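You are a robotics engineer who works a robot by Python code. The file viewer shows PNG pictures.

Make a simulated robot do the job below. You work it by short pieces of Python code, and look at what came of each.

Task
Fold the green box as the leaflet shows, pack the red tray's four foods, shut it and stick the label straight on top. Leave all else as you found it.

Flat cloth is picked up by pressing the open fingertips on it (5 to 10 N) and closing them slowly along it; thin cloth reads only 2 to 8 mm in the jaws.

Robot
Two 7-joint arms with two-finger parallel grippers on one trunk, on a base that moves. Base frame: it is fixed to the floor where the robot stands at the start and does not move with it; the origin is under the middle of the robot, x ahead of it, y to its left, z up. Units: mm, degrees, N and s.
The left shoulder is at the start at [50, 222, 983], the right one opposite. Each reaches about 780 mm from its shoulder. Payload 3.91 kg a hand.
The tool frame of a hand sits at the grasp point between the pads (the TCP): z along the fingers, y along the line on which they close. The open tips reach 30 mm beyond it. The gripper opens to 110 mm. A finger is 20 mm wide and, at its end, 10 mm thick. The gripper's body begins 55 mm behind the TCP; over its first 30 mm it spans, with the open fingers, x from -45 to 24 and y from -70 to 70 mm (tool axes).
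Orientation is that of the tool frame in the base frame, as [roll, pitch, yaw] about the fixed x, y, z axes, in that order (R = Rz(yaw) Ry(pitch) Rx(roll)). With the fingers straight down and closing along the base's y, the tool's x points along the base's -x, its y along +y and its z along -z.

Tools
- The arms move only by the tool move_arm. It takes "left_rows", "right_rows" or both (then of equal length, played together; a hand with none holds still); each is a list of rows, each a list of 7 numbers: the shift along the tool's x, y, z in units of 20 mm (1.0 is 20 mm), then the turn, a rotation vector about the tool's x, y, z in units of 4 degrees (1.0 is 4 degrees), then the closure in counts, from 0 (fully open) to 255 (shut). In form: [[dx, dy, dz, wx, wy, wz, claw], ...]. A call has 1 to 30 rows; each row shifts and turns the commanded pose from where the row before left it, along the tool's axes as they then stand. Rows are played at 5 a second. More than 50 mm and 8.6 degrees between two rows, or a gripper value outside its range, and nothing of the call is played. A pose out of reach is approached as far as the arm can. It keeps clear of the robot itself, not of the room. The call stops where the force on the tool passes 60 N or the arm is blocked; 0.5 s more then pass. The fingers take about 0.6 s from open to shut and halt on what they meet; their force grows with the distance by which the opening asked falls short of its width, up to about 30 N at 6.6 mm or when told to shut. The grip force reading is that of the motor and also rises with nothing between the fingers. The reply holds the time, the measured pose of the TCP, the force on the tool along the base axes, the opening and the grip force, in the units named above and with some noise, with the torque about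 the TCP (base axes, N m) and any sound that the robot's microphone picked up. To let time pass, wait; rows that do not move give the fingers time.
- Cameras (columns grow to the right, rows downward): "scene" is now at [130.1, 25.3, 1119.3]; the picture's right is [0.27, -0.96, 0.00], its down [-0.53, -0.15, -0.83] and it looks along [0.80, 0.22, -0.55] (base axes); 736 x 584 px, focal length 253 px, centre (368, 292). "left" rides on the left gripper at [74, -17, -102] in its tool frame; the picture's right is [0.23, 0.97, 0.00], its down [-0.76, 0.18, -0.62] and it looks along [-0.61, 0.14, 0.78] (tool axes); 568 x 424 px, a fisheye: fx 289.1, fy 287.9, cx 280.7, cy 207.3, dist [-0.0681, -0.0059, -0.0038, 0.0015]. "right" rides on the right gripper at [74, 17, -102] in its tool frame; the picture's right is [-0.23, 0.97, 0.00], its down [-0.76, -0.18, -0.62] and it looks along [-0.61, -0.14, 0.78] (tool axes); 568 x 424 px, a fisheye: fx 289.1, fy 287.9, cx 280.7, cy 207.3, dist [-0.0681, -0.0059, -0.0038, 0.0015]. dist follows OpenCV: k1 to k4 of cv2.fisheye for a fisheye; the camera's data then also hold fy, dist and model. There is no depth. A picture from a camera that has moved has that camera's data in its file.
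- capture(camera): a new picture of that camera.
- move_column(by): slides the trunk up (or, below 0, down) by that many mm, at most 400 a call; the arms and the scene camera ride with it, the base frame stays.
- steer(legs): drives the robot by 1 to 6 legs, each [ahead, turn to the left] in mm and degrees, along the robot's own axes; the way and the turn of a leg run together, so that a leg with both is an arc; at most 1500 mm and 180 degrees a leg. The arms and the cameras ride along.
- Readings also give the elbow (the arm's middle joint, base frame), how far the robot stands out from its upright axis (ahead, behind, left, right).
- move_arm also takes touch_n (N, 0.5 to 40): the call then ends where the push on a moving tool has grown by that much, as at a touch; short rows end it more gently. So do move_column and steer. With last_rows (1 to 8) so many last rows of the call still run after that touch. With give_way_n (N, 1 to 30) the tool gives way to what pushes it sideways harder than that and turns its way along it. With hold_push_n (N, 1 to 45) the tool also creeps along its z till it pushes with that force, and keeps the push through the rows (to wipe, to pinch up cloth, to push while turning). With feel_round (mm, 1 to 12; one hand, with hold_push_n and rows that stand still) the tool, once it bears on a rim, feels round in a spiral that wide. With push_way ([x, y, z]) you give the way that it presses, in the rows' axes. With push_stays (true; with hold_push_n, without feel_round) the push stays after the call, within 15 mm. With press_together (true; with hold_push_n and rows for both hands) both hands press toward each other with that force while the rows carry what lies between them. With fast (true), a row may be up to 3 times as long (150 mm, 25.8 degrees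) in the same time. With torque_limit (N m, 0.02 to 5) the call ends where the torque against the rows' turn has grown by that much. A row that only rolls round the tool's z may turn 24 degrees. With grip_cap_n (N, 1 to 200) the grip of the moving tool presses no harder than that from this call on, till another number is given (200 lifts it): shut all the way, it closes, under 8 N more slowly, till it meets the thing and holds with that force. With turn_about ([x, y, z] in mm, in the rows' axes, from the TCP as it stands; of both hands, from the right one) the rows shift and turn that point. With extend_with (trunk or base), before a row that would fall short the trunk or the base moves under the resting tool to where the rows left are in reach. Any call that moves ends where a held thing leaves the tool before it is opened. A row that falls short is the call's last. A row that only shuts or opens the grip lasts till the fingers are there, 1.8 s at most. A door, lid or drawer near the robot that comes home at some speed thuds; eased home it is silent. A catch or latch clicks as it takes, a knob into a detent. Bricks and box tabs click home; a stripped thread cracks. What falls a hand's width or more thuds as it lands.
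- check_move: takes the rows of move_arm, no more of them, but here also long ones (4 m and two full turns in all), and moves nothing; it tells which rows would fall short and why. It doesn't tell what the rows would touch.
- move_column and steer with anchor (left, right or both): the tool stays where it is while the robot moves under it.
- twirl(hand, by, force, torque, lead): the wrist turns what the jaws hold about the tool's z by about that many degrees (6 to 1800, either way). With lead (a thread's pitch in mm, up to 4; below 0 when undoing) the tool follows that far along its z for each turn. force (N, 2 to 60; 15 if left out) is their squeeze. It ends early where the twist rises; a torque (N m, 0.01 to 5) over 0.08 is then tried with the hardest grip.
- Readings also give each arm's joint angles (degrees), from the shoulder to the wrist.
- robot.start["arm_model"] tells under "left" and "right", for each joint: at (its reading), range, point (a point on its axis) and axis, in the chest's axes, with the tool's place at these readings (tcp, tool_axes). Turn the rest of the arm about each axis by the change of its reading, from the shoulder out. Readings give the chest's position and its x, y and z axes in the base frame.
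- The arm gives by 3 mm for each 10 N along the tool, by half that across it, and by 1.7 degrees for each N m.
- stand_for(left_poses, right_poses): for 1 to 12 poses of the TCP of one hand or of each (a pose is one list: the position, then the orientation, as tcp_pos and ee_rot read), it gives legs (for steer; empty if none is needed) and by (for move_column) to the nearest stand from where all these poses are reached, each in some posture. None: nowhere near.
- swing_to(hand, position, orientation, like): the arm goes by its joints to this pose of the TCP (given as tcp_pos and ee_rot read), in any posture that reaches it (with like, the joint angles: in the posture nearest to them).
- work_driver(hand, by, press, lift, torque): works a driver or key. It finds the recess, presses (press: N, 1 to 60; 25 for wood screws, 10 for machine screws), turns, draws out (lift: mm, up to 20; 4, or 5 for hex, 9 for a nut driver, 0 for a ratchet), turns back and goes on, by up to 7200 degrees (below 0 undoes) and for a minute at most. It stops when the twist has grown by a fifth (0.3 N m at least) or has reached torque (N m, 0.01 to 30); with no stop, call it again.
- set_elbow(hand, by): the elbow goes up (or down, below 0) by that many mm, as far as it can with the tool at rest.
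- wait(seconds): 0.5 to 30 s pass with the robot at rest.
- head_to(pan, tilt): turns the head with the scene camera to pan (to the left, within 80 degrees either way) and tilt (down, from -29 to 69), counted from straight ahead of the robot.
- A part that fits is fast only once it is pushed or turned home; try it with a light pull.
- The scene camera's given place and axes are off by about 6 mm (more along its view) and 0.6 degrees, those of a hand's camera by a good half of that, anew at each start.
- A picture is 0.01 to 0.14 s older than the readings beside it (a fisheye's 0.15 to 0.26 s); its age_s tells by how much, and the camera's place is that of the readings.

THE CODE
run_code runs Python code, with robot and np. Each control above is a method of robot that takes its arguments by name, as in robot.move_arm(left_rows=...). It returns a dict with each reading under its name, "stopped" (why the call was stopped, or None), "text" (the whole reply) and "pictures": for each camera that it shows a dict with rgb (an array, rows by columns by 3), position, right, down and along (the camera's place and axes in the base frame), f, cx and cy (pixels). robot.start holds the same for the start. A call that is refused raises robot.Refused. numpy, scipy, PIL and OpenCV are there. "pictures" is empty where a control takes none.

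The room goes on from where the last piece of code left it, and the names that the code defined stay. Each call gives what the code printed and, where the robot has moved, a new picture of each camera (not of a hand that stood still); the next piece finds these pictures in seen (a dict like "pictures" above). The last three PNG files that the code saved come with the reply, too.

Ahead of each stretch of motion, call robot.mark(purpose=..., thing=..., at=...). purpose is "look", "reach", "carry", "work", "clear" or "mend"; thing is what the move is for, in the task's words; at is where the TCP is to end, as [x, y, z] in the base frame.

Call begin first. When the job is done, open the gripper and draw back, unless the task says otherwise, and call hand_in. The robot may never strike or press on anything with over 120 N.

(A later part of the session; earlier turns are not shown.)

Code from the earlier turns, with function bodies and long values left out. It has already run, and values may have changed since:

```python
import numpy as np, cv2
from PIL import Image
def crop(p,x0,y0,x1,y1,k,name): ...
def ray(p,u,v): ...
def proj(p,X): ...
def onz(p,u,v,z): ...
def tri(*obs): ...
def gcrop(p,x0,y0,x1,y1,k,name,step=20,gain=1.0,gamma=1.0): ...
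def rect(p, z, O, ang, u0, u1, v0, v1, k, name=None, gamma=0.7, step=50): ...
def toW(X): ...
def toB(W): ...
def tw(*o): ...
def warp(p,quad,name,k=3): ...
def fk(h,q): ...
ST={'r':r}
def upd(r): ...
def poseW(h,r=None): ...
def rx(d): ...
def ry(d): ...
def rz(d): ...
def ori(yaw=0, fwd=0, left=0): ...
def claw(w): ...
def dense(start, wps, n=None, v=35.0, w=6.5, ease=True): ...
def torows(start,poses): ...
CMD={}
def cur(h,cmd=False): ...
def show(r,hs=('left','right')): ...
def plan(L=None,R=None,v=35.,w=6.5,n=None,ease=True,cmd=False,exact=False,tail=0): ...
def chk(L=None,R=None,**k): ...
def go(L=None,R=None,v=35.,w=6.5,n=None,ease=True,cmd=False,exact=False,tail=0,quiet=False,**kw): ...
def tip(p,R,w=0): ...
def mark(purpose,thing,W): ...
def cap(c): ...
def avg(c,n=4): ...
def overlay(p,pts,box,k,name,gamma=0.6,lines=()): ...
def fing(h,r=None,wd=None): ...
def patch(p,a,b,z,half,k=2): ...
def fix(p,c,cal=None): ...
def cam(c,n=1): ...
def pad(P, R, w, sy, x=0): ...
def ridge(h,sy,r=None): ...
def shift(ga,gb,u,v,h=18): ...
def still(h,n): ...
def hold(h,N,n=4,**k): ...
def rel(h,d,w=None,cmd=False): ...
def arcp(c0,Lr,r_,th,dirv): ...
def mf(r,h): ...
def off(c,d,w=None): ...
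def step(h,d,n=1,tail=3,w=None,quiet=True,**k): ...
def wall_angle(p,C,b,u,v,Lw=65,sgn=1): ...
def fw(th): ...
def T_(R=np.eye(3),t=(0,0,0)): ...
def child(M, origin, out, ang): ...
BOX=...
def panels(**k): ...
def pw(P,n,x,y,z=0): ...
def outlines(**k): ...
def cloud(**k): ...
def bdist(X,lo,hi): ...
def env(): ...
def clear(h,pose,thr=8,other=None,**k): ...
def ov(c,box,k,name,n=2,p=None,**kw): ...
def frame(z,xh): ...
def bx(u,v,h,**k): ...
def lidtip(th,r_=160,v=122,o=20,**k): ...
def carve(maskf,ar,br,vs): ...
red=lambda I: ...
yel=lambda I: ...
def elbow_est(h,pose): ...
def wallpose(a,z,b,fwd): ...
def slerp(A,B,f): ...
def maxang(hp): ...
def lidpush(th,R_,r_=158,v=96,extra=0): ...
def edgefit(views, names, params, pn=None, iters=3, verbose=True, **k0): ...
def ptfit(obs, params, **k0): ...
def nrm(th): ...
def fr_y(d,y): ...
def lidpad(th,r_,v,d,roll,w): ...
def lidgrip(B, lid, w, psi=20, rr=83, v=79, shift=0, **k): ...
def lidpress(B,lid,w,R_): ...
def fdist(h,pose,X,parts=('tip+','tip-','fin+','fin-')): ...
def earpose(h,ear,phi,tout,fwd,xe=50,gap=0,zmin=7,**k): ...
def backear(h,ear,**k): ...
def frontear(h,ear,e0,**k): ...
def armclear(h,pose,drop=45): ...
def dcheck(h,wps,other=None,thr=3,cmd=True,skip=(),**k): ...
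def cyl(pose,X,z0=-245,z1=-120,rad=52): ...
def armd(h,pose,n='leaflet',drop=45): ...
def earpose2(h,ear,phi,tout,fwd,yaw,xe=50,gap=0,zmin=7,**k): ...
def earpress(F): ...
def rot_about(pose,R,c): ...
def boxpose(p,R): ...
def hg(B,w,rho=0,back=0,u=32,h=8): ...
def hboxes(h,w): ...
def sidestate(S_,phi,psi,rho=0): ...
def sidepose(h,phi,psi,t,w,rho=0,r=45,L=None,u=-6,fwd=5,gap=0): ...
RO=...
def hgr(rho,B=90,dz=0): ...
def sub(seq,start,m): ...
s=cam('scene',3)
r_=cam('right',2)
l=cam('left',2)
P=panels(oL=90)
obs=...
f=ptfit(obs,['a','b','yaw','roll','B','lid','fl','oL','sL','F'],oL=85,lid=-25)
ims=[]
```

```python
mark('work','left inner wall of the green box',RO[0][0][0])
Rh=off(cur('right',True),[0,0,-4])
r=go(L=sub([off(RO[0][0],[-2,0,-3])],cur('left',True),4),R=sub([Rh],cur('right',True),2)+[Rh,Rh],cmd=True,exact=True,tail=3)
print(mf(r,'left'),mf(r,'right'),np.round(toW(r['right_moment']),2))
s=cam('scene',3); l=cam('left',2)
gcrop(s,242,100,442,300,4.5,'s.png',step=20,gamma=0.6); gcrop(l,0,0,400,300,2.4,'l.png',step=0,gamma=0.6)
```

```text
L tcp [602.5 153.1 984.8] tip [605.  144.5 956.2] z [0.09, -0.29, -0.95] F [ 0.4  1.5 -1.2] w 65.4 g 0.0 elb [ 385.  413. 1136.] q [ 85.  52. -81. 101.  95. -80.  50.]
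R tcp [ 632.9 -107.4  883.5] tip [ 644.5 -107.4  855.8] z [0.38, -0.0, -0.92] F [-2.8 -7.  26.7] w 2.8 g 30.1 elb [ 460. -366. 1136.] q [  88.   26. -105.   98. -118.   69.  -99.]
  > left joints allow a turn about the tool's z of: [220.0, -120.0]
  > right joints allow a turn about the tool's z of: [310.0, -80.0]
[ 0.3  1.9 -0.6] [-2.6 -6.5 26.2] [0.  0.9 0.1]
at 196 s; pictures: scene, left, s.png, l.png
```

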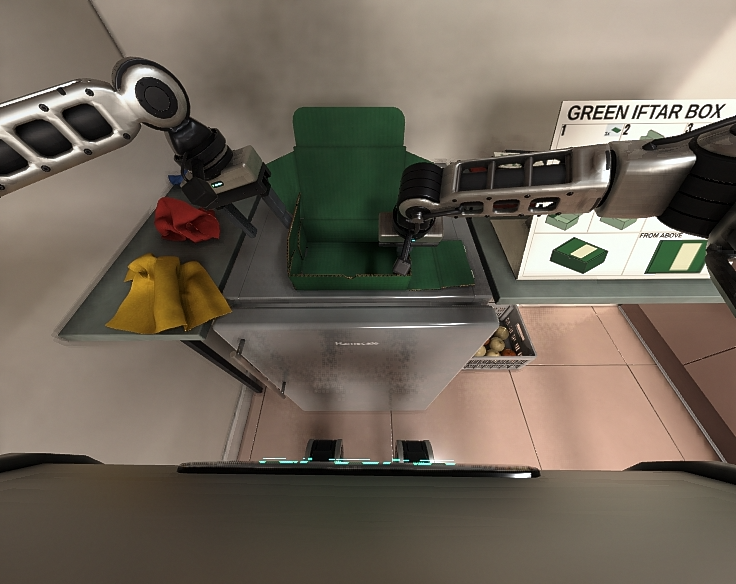

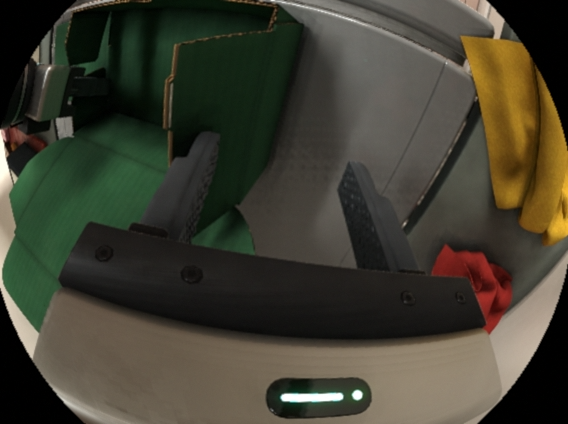

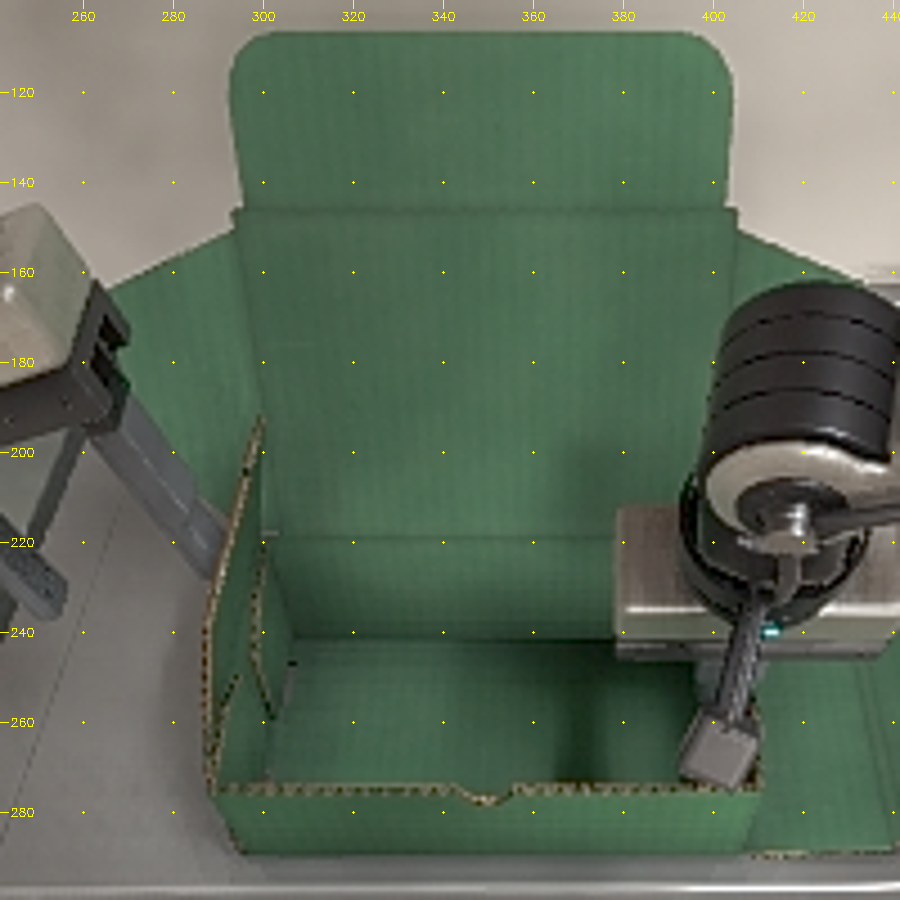

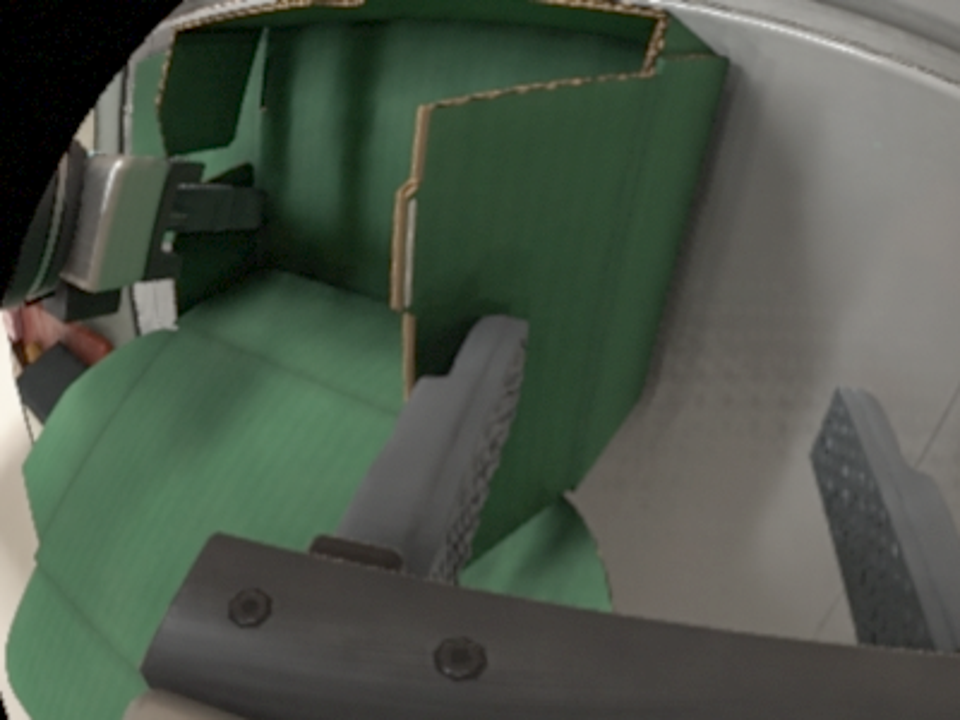

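```python
obs=[(s,'base',-69,112,295.5,289.3),(s,'base',-69,-112,408,289.3),(s,'base',69,112,306,241.7),(s,'F',65,-109.5,288,274.8),(s,'F',65,109.5,410.5,275),(s,'B',65,109.5,301.5,219),
     (s,'lid',133.5,102,292.7,146.3),(s,'lid',133.5,-102,405.3,146.3),(s,'iL',64,-64,299.5,192.5),(l,'iL',64,64,176.5,45),(l,'oL',66.5,70.5,275.5,24),(l,'oL',66.5,-70.5,237.5,205),(l,'oL',0,70.5,302.5,24)]
f=ptfit(obs,['a','b','yaw','B','lid','oL','sL','F'],oL=90,lid=-15,sL=12)
BOX.update({k:float(f[k]) for k in ('a','b','yaw','B','lid','F')}); BOX['fl']=25; BOX['oR']=6
def pinchpose(h,psi,r,t,u=-8,fwd=5,sq=0):
    sg=1 if h=='left' else -1; p=np.radians(psi); tt=np.radians(t)
    c=np.array([105.5,66.5])+r*np.array([-np.sin(p),np.cos(p)])+1.5*np.array([np.cos(p),np.sin(p)])
    g=(114-c[0])/np.cos(tt); m=c+g/2*np.array([np.cos(tt),-np.sin(tt)])
    return tip(bx(u,sg*m[0],m[1]),rz(BOX['yaw'])@ori(fwd=fwd,left=-sg*t),max(g-1.5-sq,0))
RO=[sidepose('left',90,ps_,t,w,r=r__,u=-8) for ps_,t,w,r__ in ((30,16,68,48),(45,15,68,48),(60,14,68,48),(75,12,66,47))]
PP=[pinchpose('left',*x) for x in ((92,48,10),(105,48,7),(120,48,3),(135,47,0),(150,46,0),(165,45,0),(180,45,0))]
for q in [q for q,_ in RO]+PP: print(np.round(q[0]+30*q[1][:,2]),round(q[2],1),clear('left',q,thr=6,other=cur('right'),oL=90,sL=90,iL=60).replace('iL','').replace('sL',''))
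mark('work','left inner wall of the green box',PP[1][0])
seq=[q for q,_ in RO]+PP[:2]
r=go(L=sub(seq,cur('left'),2),R=[cur('right')]*12,exact=True,tail=3); CMD['right']=Rh
print(mf(r,'left'),mf(r,'right'),np.round(toW(r['right_moment']),2))
s=cam('scene',3); l=cam('left',2)
ov('scene',(242,100,442,300),4.5,'s.png',p=s,**sidestate('L',90,105)); ov('left',(0,0,568,424),1.6,'l.png',p=l,**sidestate('L',90,105))
```

```text
{'a': 612.7, 'b': 1.8, 'yaw': 0.3, 'B': 85.8, 'lid': -13.1, 'oL': 90.3, 'sL': 13.7, 'F': 77.7} res [1.1, 0.3, -1.4, -0.2, 0.2, 0.3, 0.3, 0.4, -0.4, -0.4, -0.1, -0.8, 0.5, 1.1, -0.6, 0.2, 0.7, -1.0, 0.1, 0.1, -0.1, 1.4, 0.4, -2.5, 0.1, -0.8]
[604. 130. 953.] 68 
[604. 119. 946.] 68 
[604. 110. 936.] 68 
[604. 101. 925.] 66 
[604.  87. 912.] 55.9 tip+/oL 3; tip+/ 4
[604.  88. 903.] 54.2 tip+/oL 3; fin+/oL 5; tip+/ 5; fin+/ 5
[604.  90. 893.] 49.4 tip+/oL 3; fin+/oL 3; fin+/ 4
[604.  94. 885.] 41.3 tip+/oL 3; fin+/oL 3; fin+/ 3
[604.  99. 878.] 31.3 tip+/oL 3; fin+/oL 3; fin+/ 3; tip-/ 2
[604. 105. 874.] 20.1 tip+/oL 3; fin+/oL 3; fin+/ 3; tip-/ -5; fin-/ 0
[604. 111. 872.] 8.5 tip-/eFL 5; fin-/eFL 5; tip-/eBL 5; tip+/oL 3; fin+/oL 3; fin+/ 3; fin-/ 2; tip-/ 4; fin-/ -6
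L tcp [602.2  91.3 934.2] tip [604.9  87.6 904.5] z [0.09, -0.12, -0.99] F [1.  3.8 4.5] w 55.4 g 3.2 elb [ 433.  356. 1128.] q [ 84.  38. -88. 100.  84. -80.  62.]
R tcp [ 632.9 -107.1  883.5] tip [ 644.6 -107.2  855.8] z [0.39, -0.01, -0.92] F [-2.1 -5.9 25.5] w 2.5 g 30.5 elb [ 461. -367. 1138.] q [  88.   25. -105.   98. -118.   69.  -99.]
  > left joints allow a turn about the tool's z of: [230.0, -110.0]
  > right joints allow a turn about the tool's z of: [310.0, -80.0]
[0.5 3.4 3.8] [-2.3 -5.6 25.2] [-0.2  0.9  0.2]
at 200 s; pictures: scene, left, s.png, l.png
```

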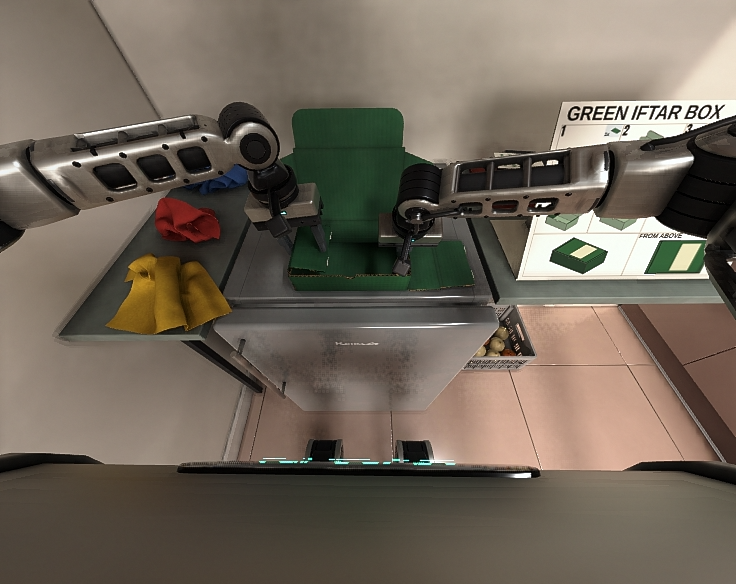

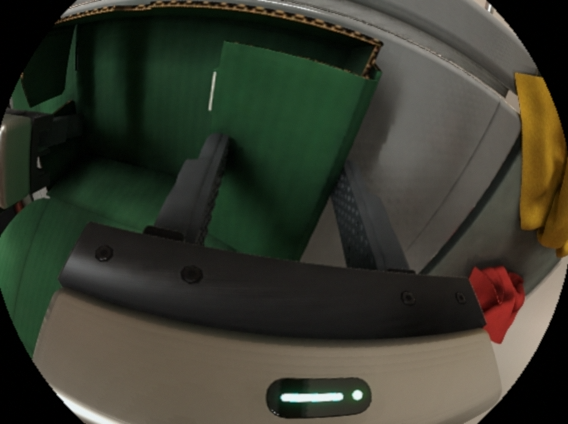

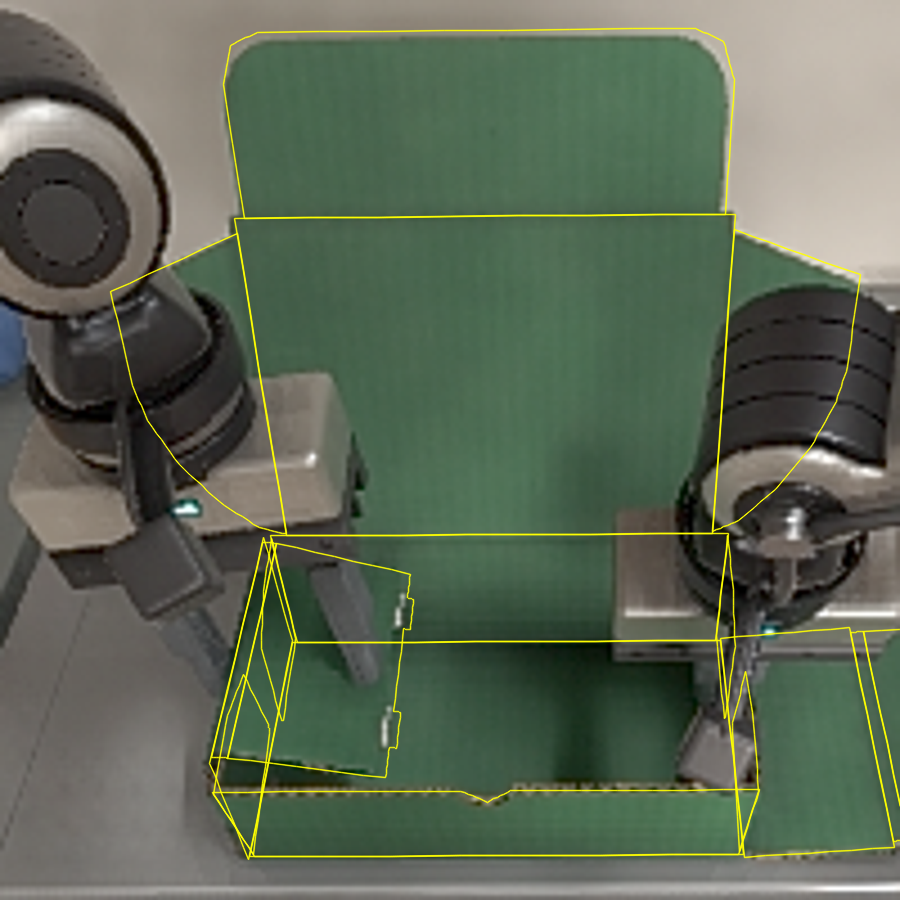

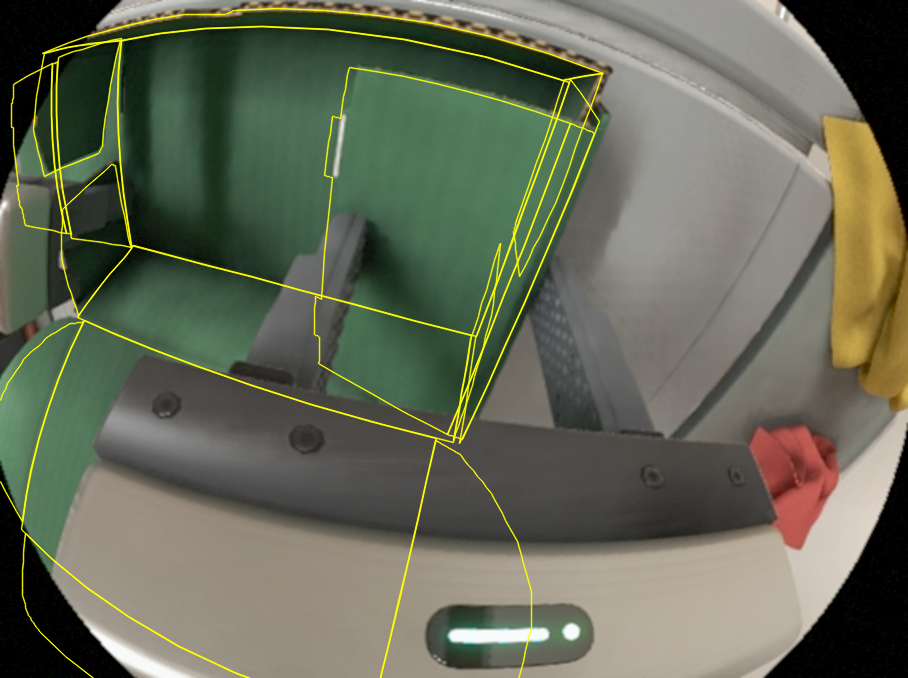

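```python
mark('work','left inner wall of the green box',PP[5][0])
seq=[off(q,[0,0.8,0]) for q in PP[2:6]]
r=go(L=sub(seq,cur('left'),2),R=[cur('right')]*8,exact=True,tail=3); CMD['right']=Rh
print(mf(r,'left'),mf(r,'right'),np.round(toW(r['right_moment']),2)); print([x for x in r['text'].split('\n') if 'sound' in x or 'heard' in x or 'click' in x])
s=cam('scene',3); l=cam('left',2); r_=cam('right',2)
gcrop(s,262,190,382,300,8,'s.png',step=0,gamma=0.55); ov('left',(120,0,480,300),2.6,'l.png',p=l,**sidestate('L',90,165))
```

```text
L tcp [601.  103.6 917.4] tip [603.7 103.3 887.5] z [0.09, -0.01, -1.0] F [-2.9  3.4 28. ] w 27.7 g 26.2 elb [ 435.  354. 1124.] q [ 84.  37. -91.  98.  80. -83.  63.]
R tcp [ 632.9 -107.1  883.5] tip [ 644.6 -107.2  855.8] z [0.39, -0.01, -0.92] F [ 1.6 -4.4 23.8] w 2.5 g 29.8 elb [ 461. -367. 1138.] q [  87.   25. -105.   97. -118.   69.  -99.]
  > left joints allow a turn about the tool's z of: [230.0, -110.0]
  > right joints allow a turn about the tool's z of: [310.0, -80.0]
[-2.5  1.5 27.3] [ 1.3 -4.1 23.4] [-0.1  0.9  0.1]
[]
at 202 s; pictures: scene, left, s.png, l.png
```

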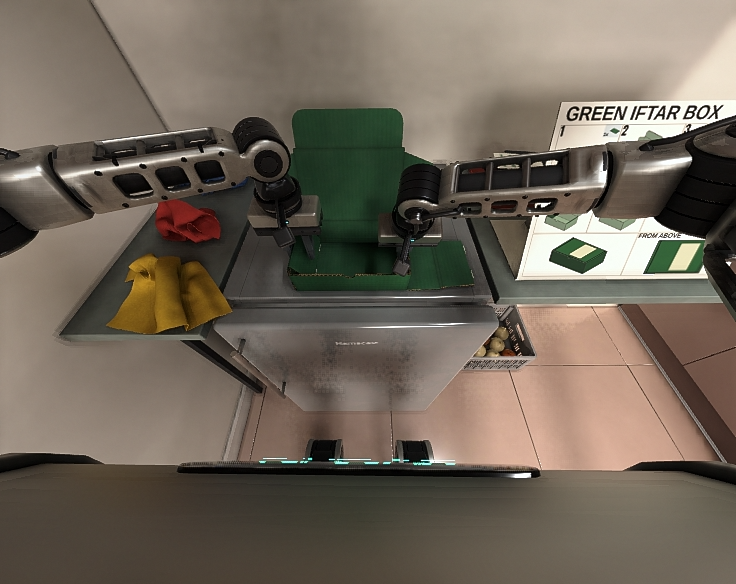

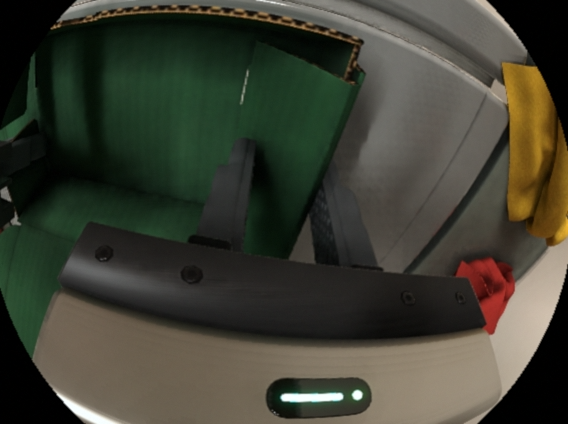

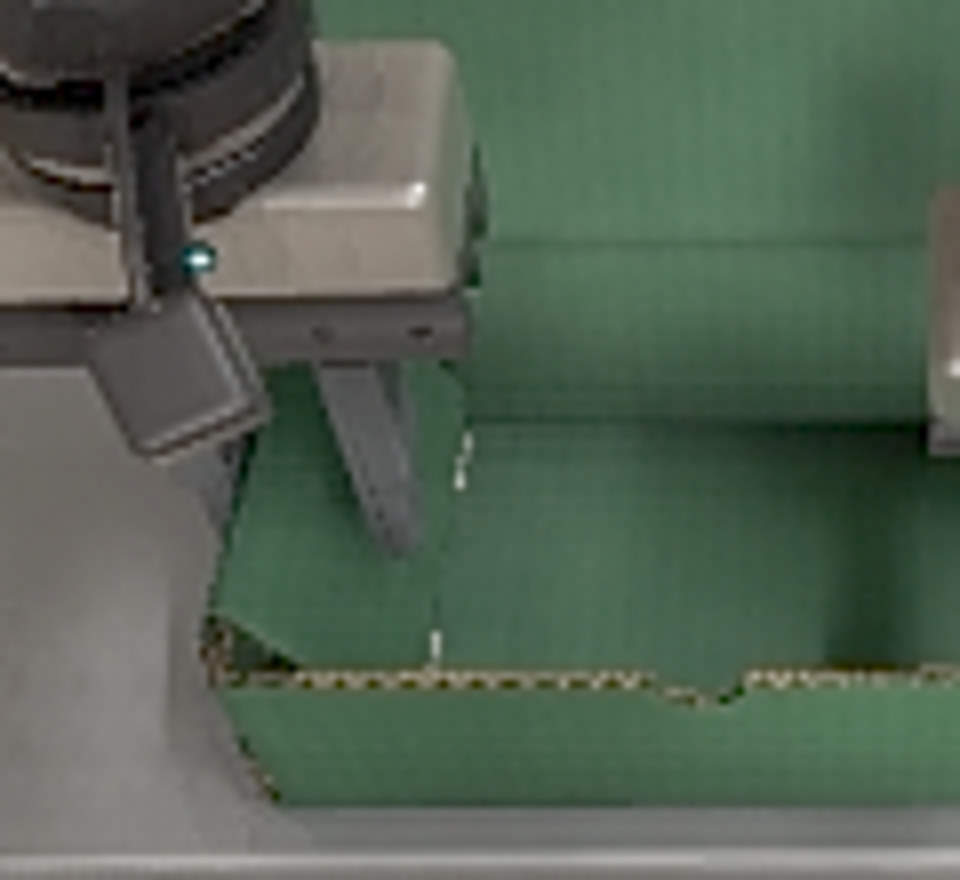

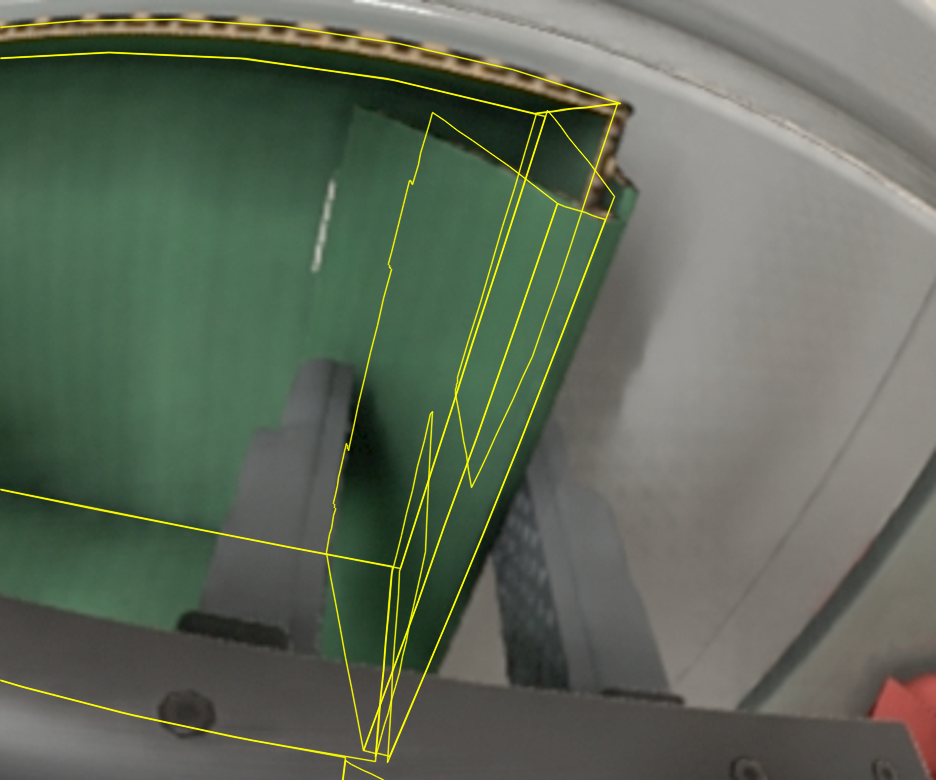

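```python
l=cam('left',4)
gcrop(l,320,25,385,110,11,'l.png',step=10,gamma=0.6); gcrop(l,220,25,290,125,9,'l2.png',step=10,gamma=0.45); gcrop(r_,440,0,568,200,5,'r.png',step=20,gamma=0.5)
```

```text
at 202 s; pictures: l.png, l2.png, r.png
```

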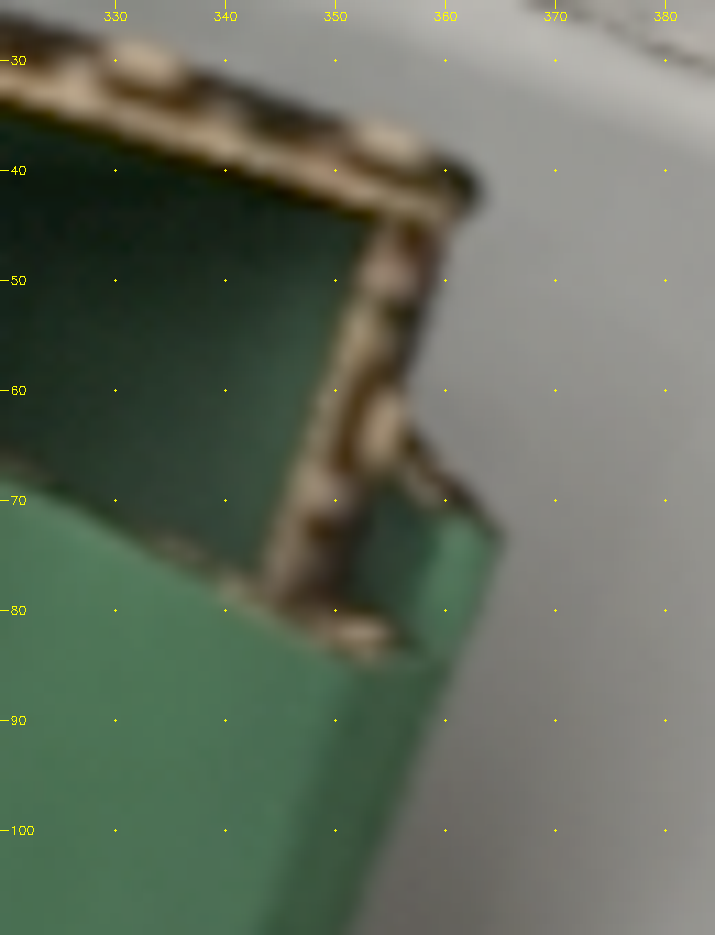

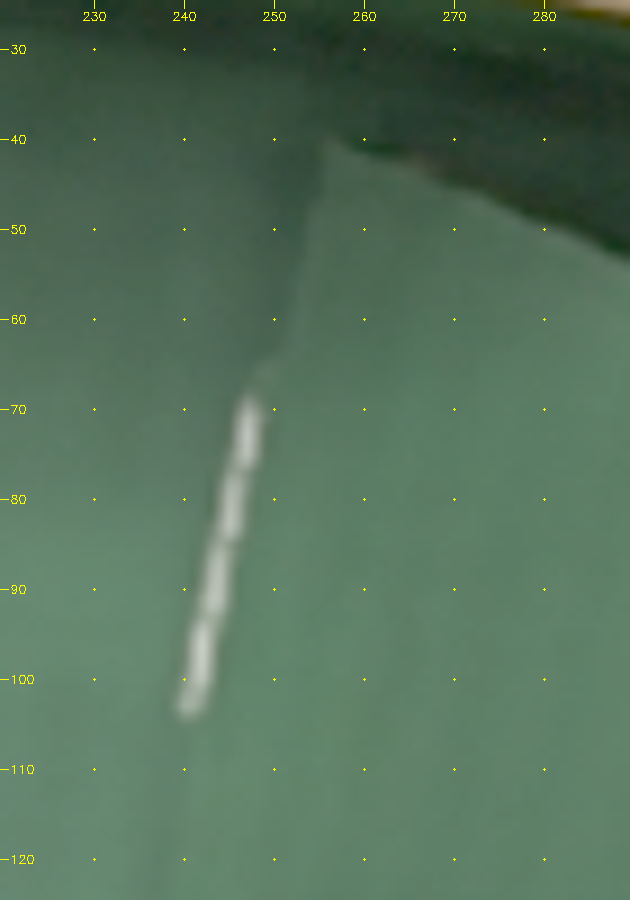

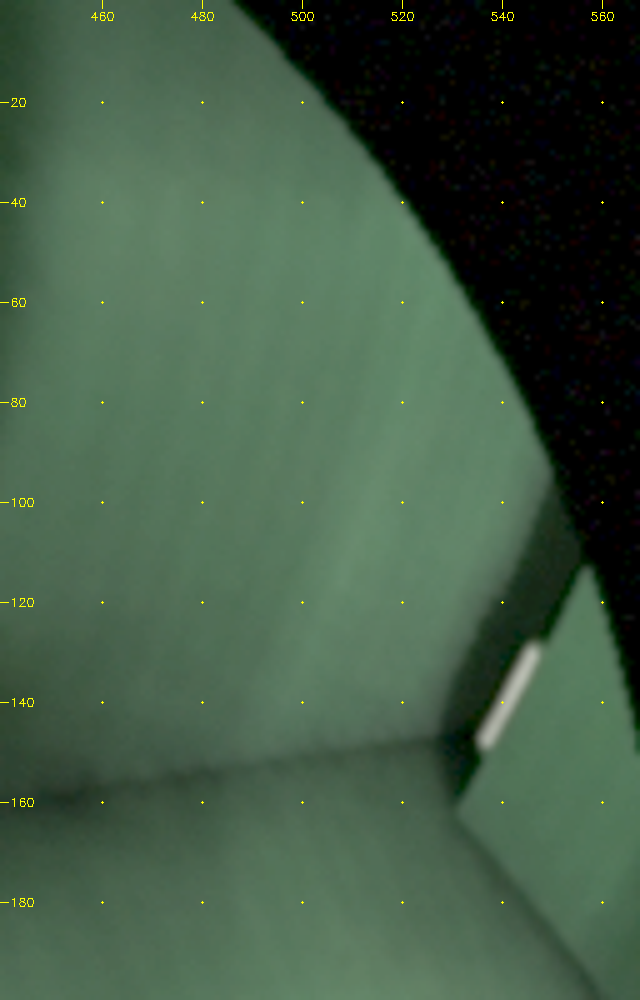

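```python
obs=[(l,'iL',64,64,256,40.5),(l,'iL',0,67,351.5,84.5),(l,'oL',66.5,70.5,362,72),(l,'F',65,-109.5,361,41.5),(l,'iL',65.5,47,247.5,67),(r_,'iL',64,-64,531,162),(s,'base',-69,112,296.3,290.3),(s,'base',-69,-112,408.5,289.5)]
f=ptfit(obs,['a','b','oL','sL','iL','F'],oL=90,sL=50,iL=95)
kk={**{k:f[k] for k in ('oL','sL','iL')},'B':78}
RYb=rz(BOX['yaw']); R90=RYb@ori(yaw=-90)
AB=tip(bx(0,-111,84),R90,26)
c0=Rh; pm,Rm=poseW('right'); CMD['right']=(pm-[0,0,13],Rm,0)
q1=(pm+[0,0,4],Rm,14); q2=(pm-45*Rm[:,2]+[0,0,6],Rm,18); q3=tip(bx(8,-110,84),RYb@ori(yaw=-25,fwd=12),22)
wp=[q1,q2,q3,AB]
dcheck('right',wp,other=cur('left'),**kk); chk(R=wp,cmd=True)
print(clear('right',tip(bx(0,-111,52),R90,4),other=cur('left'),thr=12,**{**kk,'B':91,'F':91}),elbow_est('right',AB),armclear('right',AB))
```

```text
{'a': 611.2, 'b': 2.8, 'oL': 89.5, 'sL': 31.2, 'iL': 115.2, 'F': 79.3} res [-0.2, -1.4, 0.7, -0.7, -0.5, 0.8, -0.3, -0.1, -0.0, 1.8, -0.7, -1.1, -0.1, -0.1, -2.5, 0.2]
dcheck right ['0/39 tip+/base -3; tip-/base -0; body/eFR 0; tip+/eBR 2; tip-/eBR 3; fin+/eBR 2; fin-/eBR 3; tip-/oR -2; tip+/table -3; tip-/table -5', '1/39 tip+/base 1; tip-/oR 0; tip+/table 2; tip-/table 2', '28/39 cam/other hous 25', '29/39 cam/other hous 25']
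check(18): every row is in reach
tip+/eFR 7; tip-/eFR 0; tip+/eBR 0; tip-/eBR 7 (array([ 462., -355., 1154.]), 455)
at 202 s; pictures: scene
```

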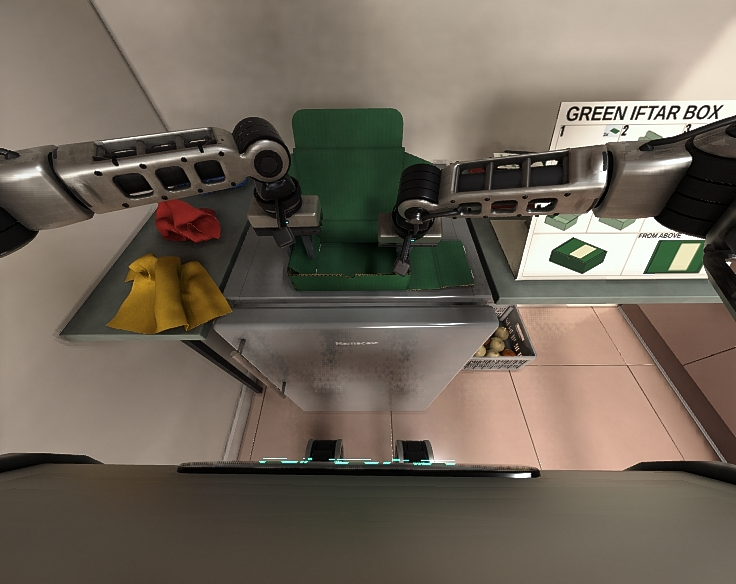

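```python
BOX['a']=612; BOX['b']=2.3; BOX['F']=79
mark('mend','front and back walls of the green box',AB[0])
pl,Rl=poseW('left'); CMD['left']=(pl-[0,0,14],Rl,20)
Lr=(pl+[0,-1.5,-2],Rl,31)
r=go(L=[Lr],R=[cur('right',True)],cmd=True,n=3,quiet=True)
r=go(R=wp,L=[Lr],cmd=True,v=22,w=8,tail=1)
print(mf(r,'left'))
s=cam('scene',3); l=cam('left',2); r_=cam('right',2)
ov('scene',(242,100,482,310),4,'s.png',p=s,**kk); ov('left',(0,0,568,424),1.6,'l.png',p=l,**kk); ov('right',(0,0,568,424),1.6,'r.png',p=r_,**kk)
```

```text
L tcp [604.1 104.3 915.4] tip [606.6 104.3 885.5] z [0.08, -0.0, -1.0] F [ 0.2  0.6 -0.1] w 31.7 g 2.0 elb [ 436.  351. 1127.] q [ 84.  36. -91.  99.  80. -84.  63.]
R tcp [ 611.9 -110.8  964.8] tip [ 612.2 -110.8  934.8] z [0.01, 0.0, -1.0] F [-1.3  0.1 -0.6] w 25.1 g 0.1 elb [ 464. -358. 1159.] q [ 91.  24. -91.  88. -90.  89. -26.]
  > left joints allow a turn about the tool's z of: [230.0, -110.0]
  > right joints allow a turn about the tool's z of: [200.0, -140.0]
[ 0.2  0.6 -0.1]
at 207 s; pictures: scene, right, left, s.png, l.png, r.png
```

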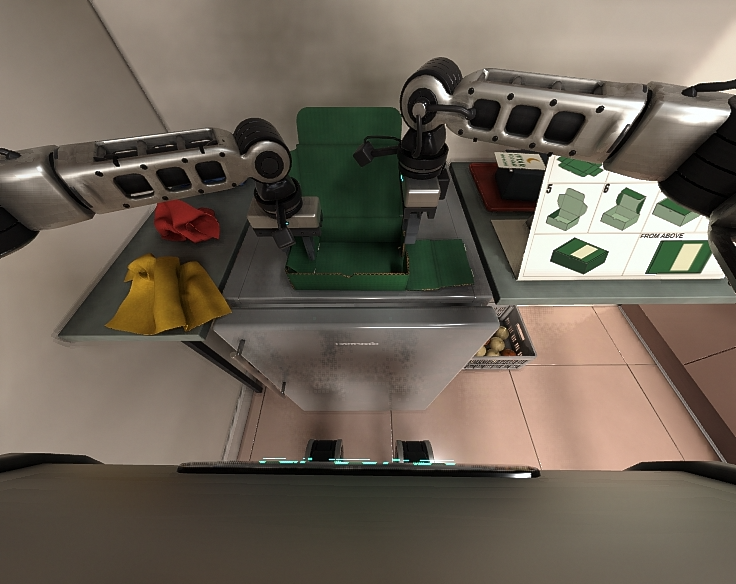

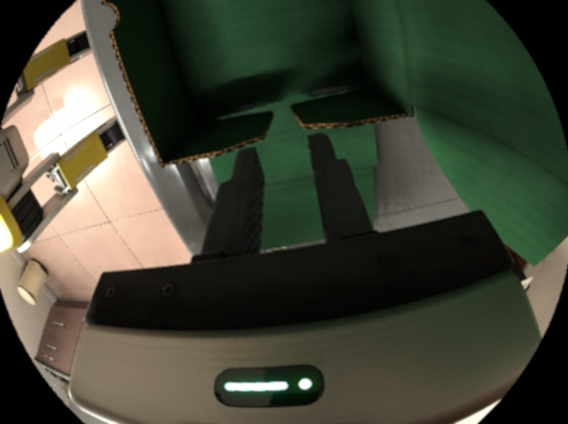

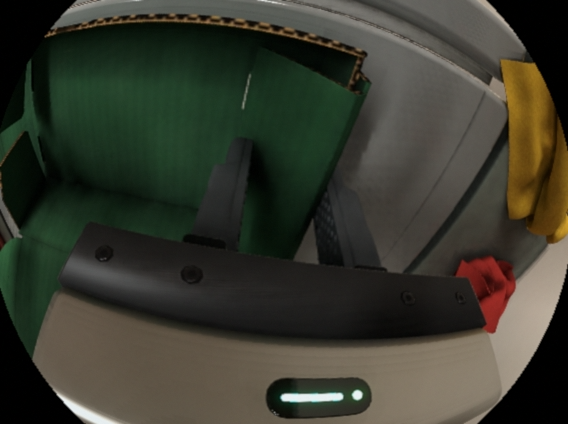

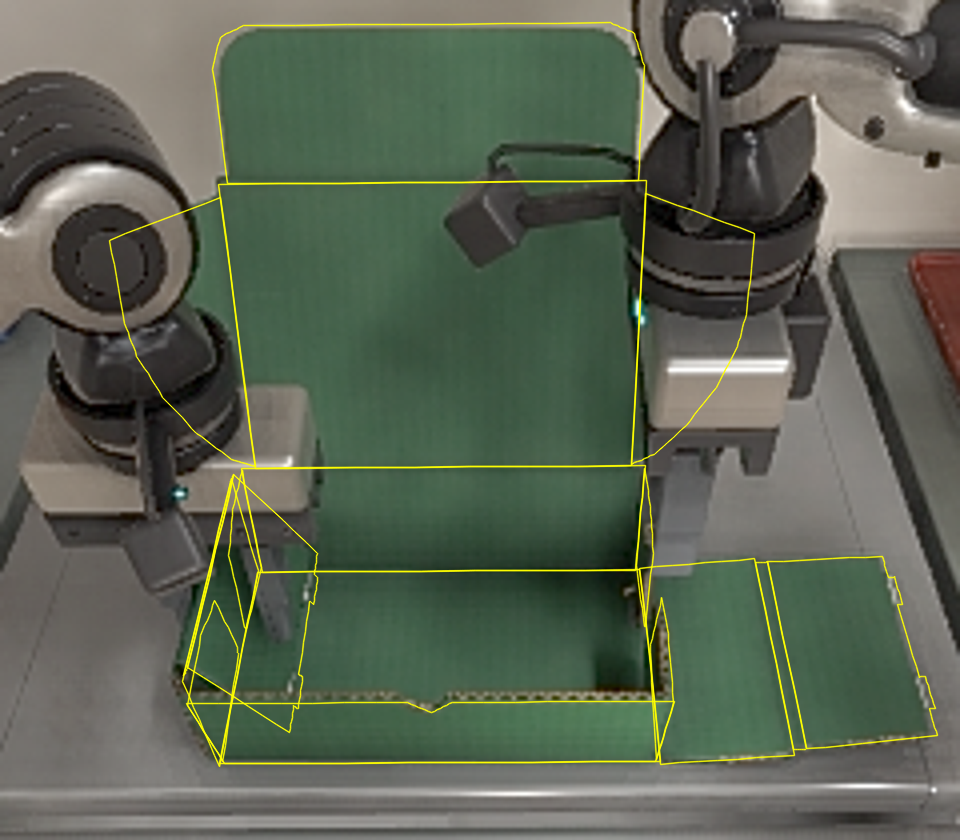

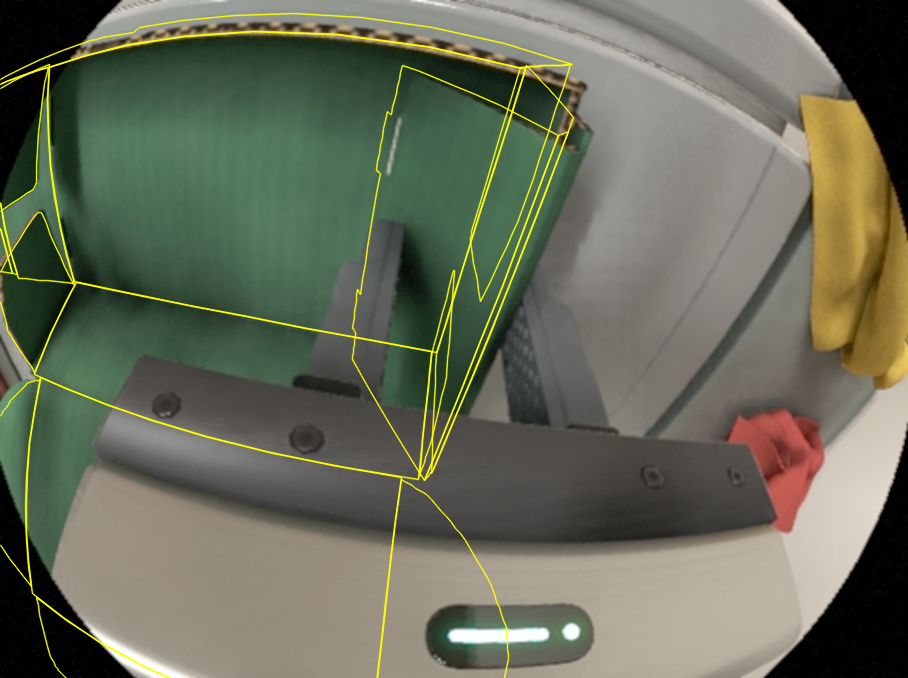

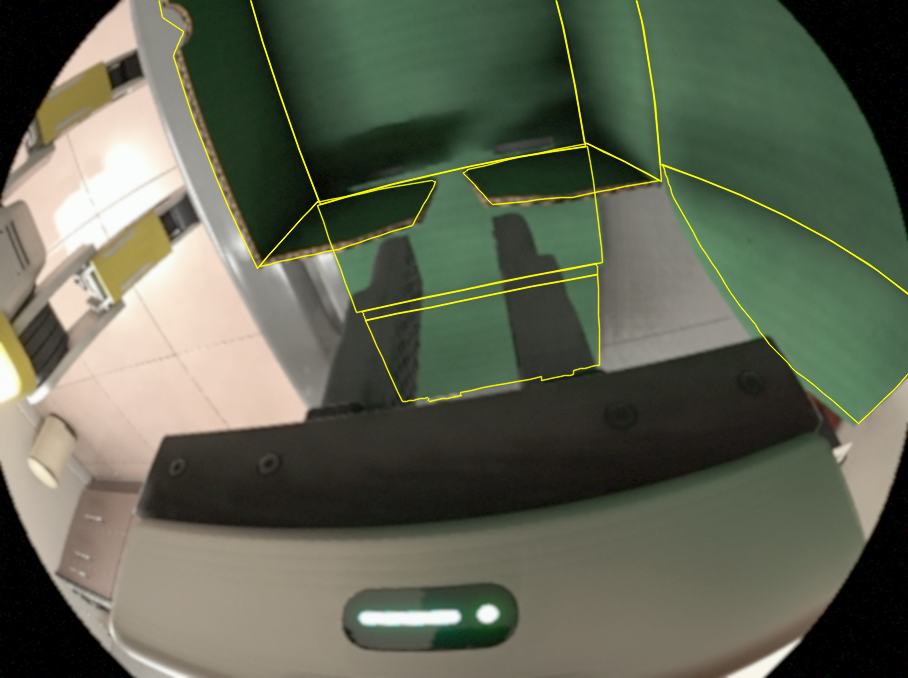

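```python
BOX['a']=612.6; BOX['b']=3.2
def two(h,w): return tip(bx(0,-110,h),R90,w)
seq=[two(66,27),two(62,23),two(58,16),two(54,9),two(50,3),two(45,2)]
mark('mend','front and back walls of the green box',seq[-1][0])
rr=sub(seq,cur('right'),[3,1,1,1,1,2])
r=go(R=rr,L=[cur('left')]*len(rr),exact=True,tail=3)
print(mf(r,'right'),mf(r,'left'))
s=cam('scene',3); l=cam('left',2); r_=cam('right',2)
kk={'oL':90,'sL':60,'iL':88,'B':90,'F':90}
ov('scene',(242,100,482,310),4,'s.png',p=s,**kk); ov('left',(120,0,480,300),2.6,'l.png',p=l,**kk); ov('right',(0,0,568,424),1.6,'r.png',p=r_,**kk)
```

```text
L tcp [603.7 104.5 915.5] tip [606.3 104.5 885.6] z [0.09, -0.0, -1.0] F [ 1.2  0.3 -0.8] w 31.4 g 1.6 elb [ 436.  351. 1127.] q [ 84.  36. -91.  98.  80. -84.  63.]
R tcp [ 612.  -104.5  931.9] tip [ 612.1 -104.4  901.9] z [0.0, 0.01, -1.0] F [-1.9 -0.4 13.1] w 0.0 g 23.7 elb [ 464. -354. 1138.] q [ 87.  23. -92.  86. -92.  86. -27.]
  > left joints allow a turn about the tool's z of: [230.0, -110.0]
  > right joints allow a turn about the tool's z of: [200.0, -140.0]
[-1.1  0.  11.8] [ 1.1  0.1 -0.1]
at 210 s; pictures: scene, right, s.png, l.png, r.png
```

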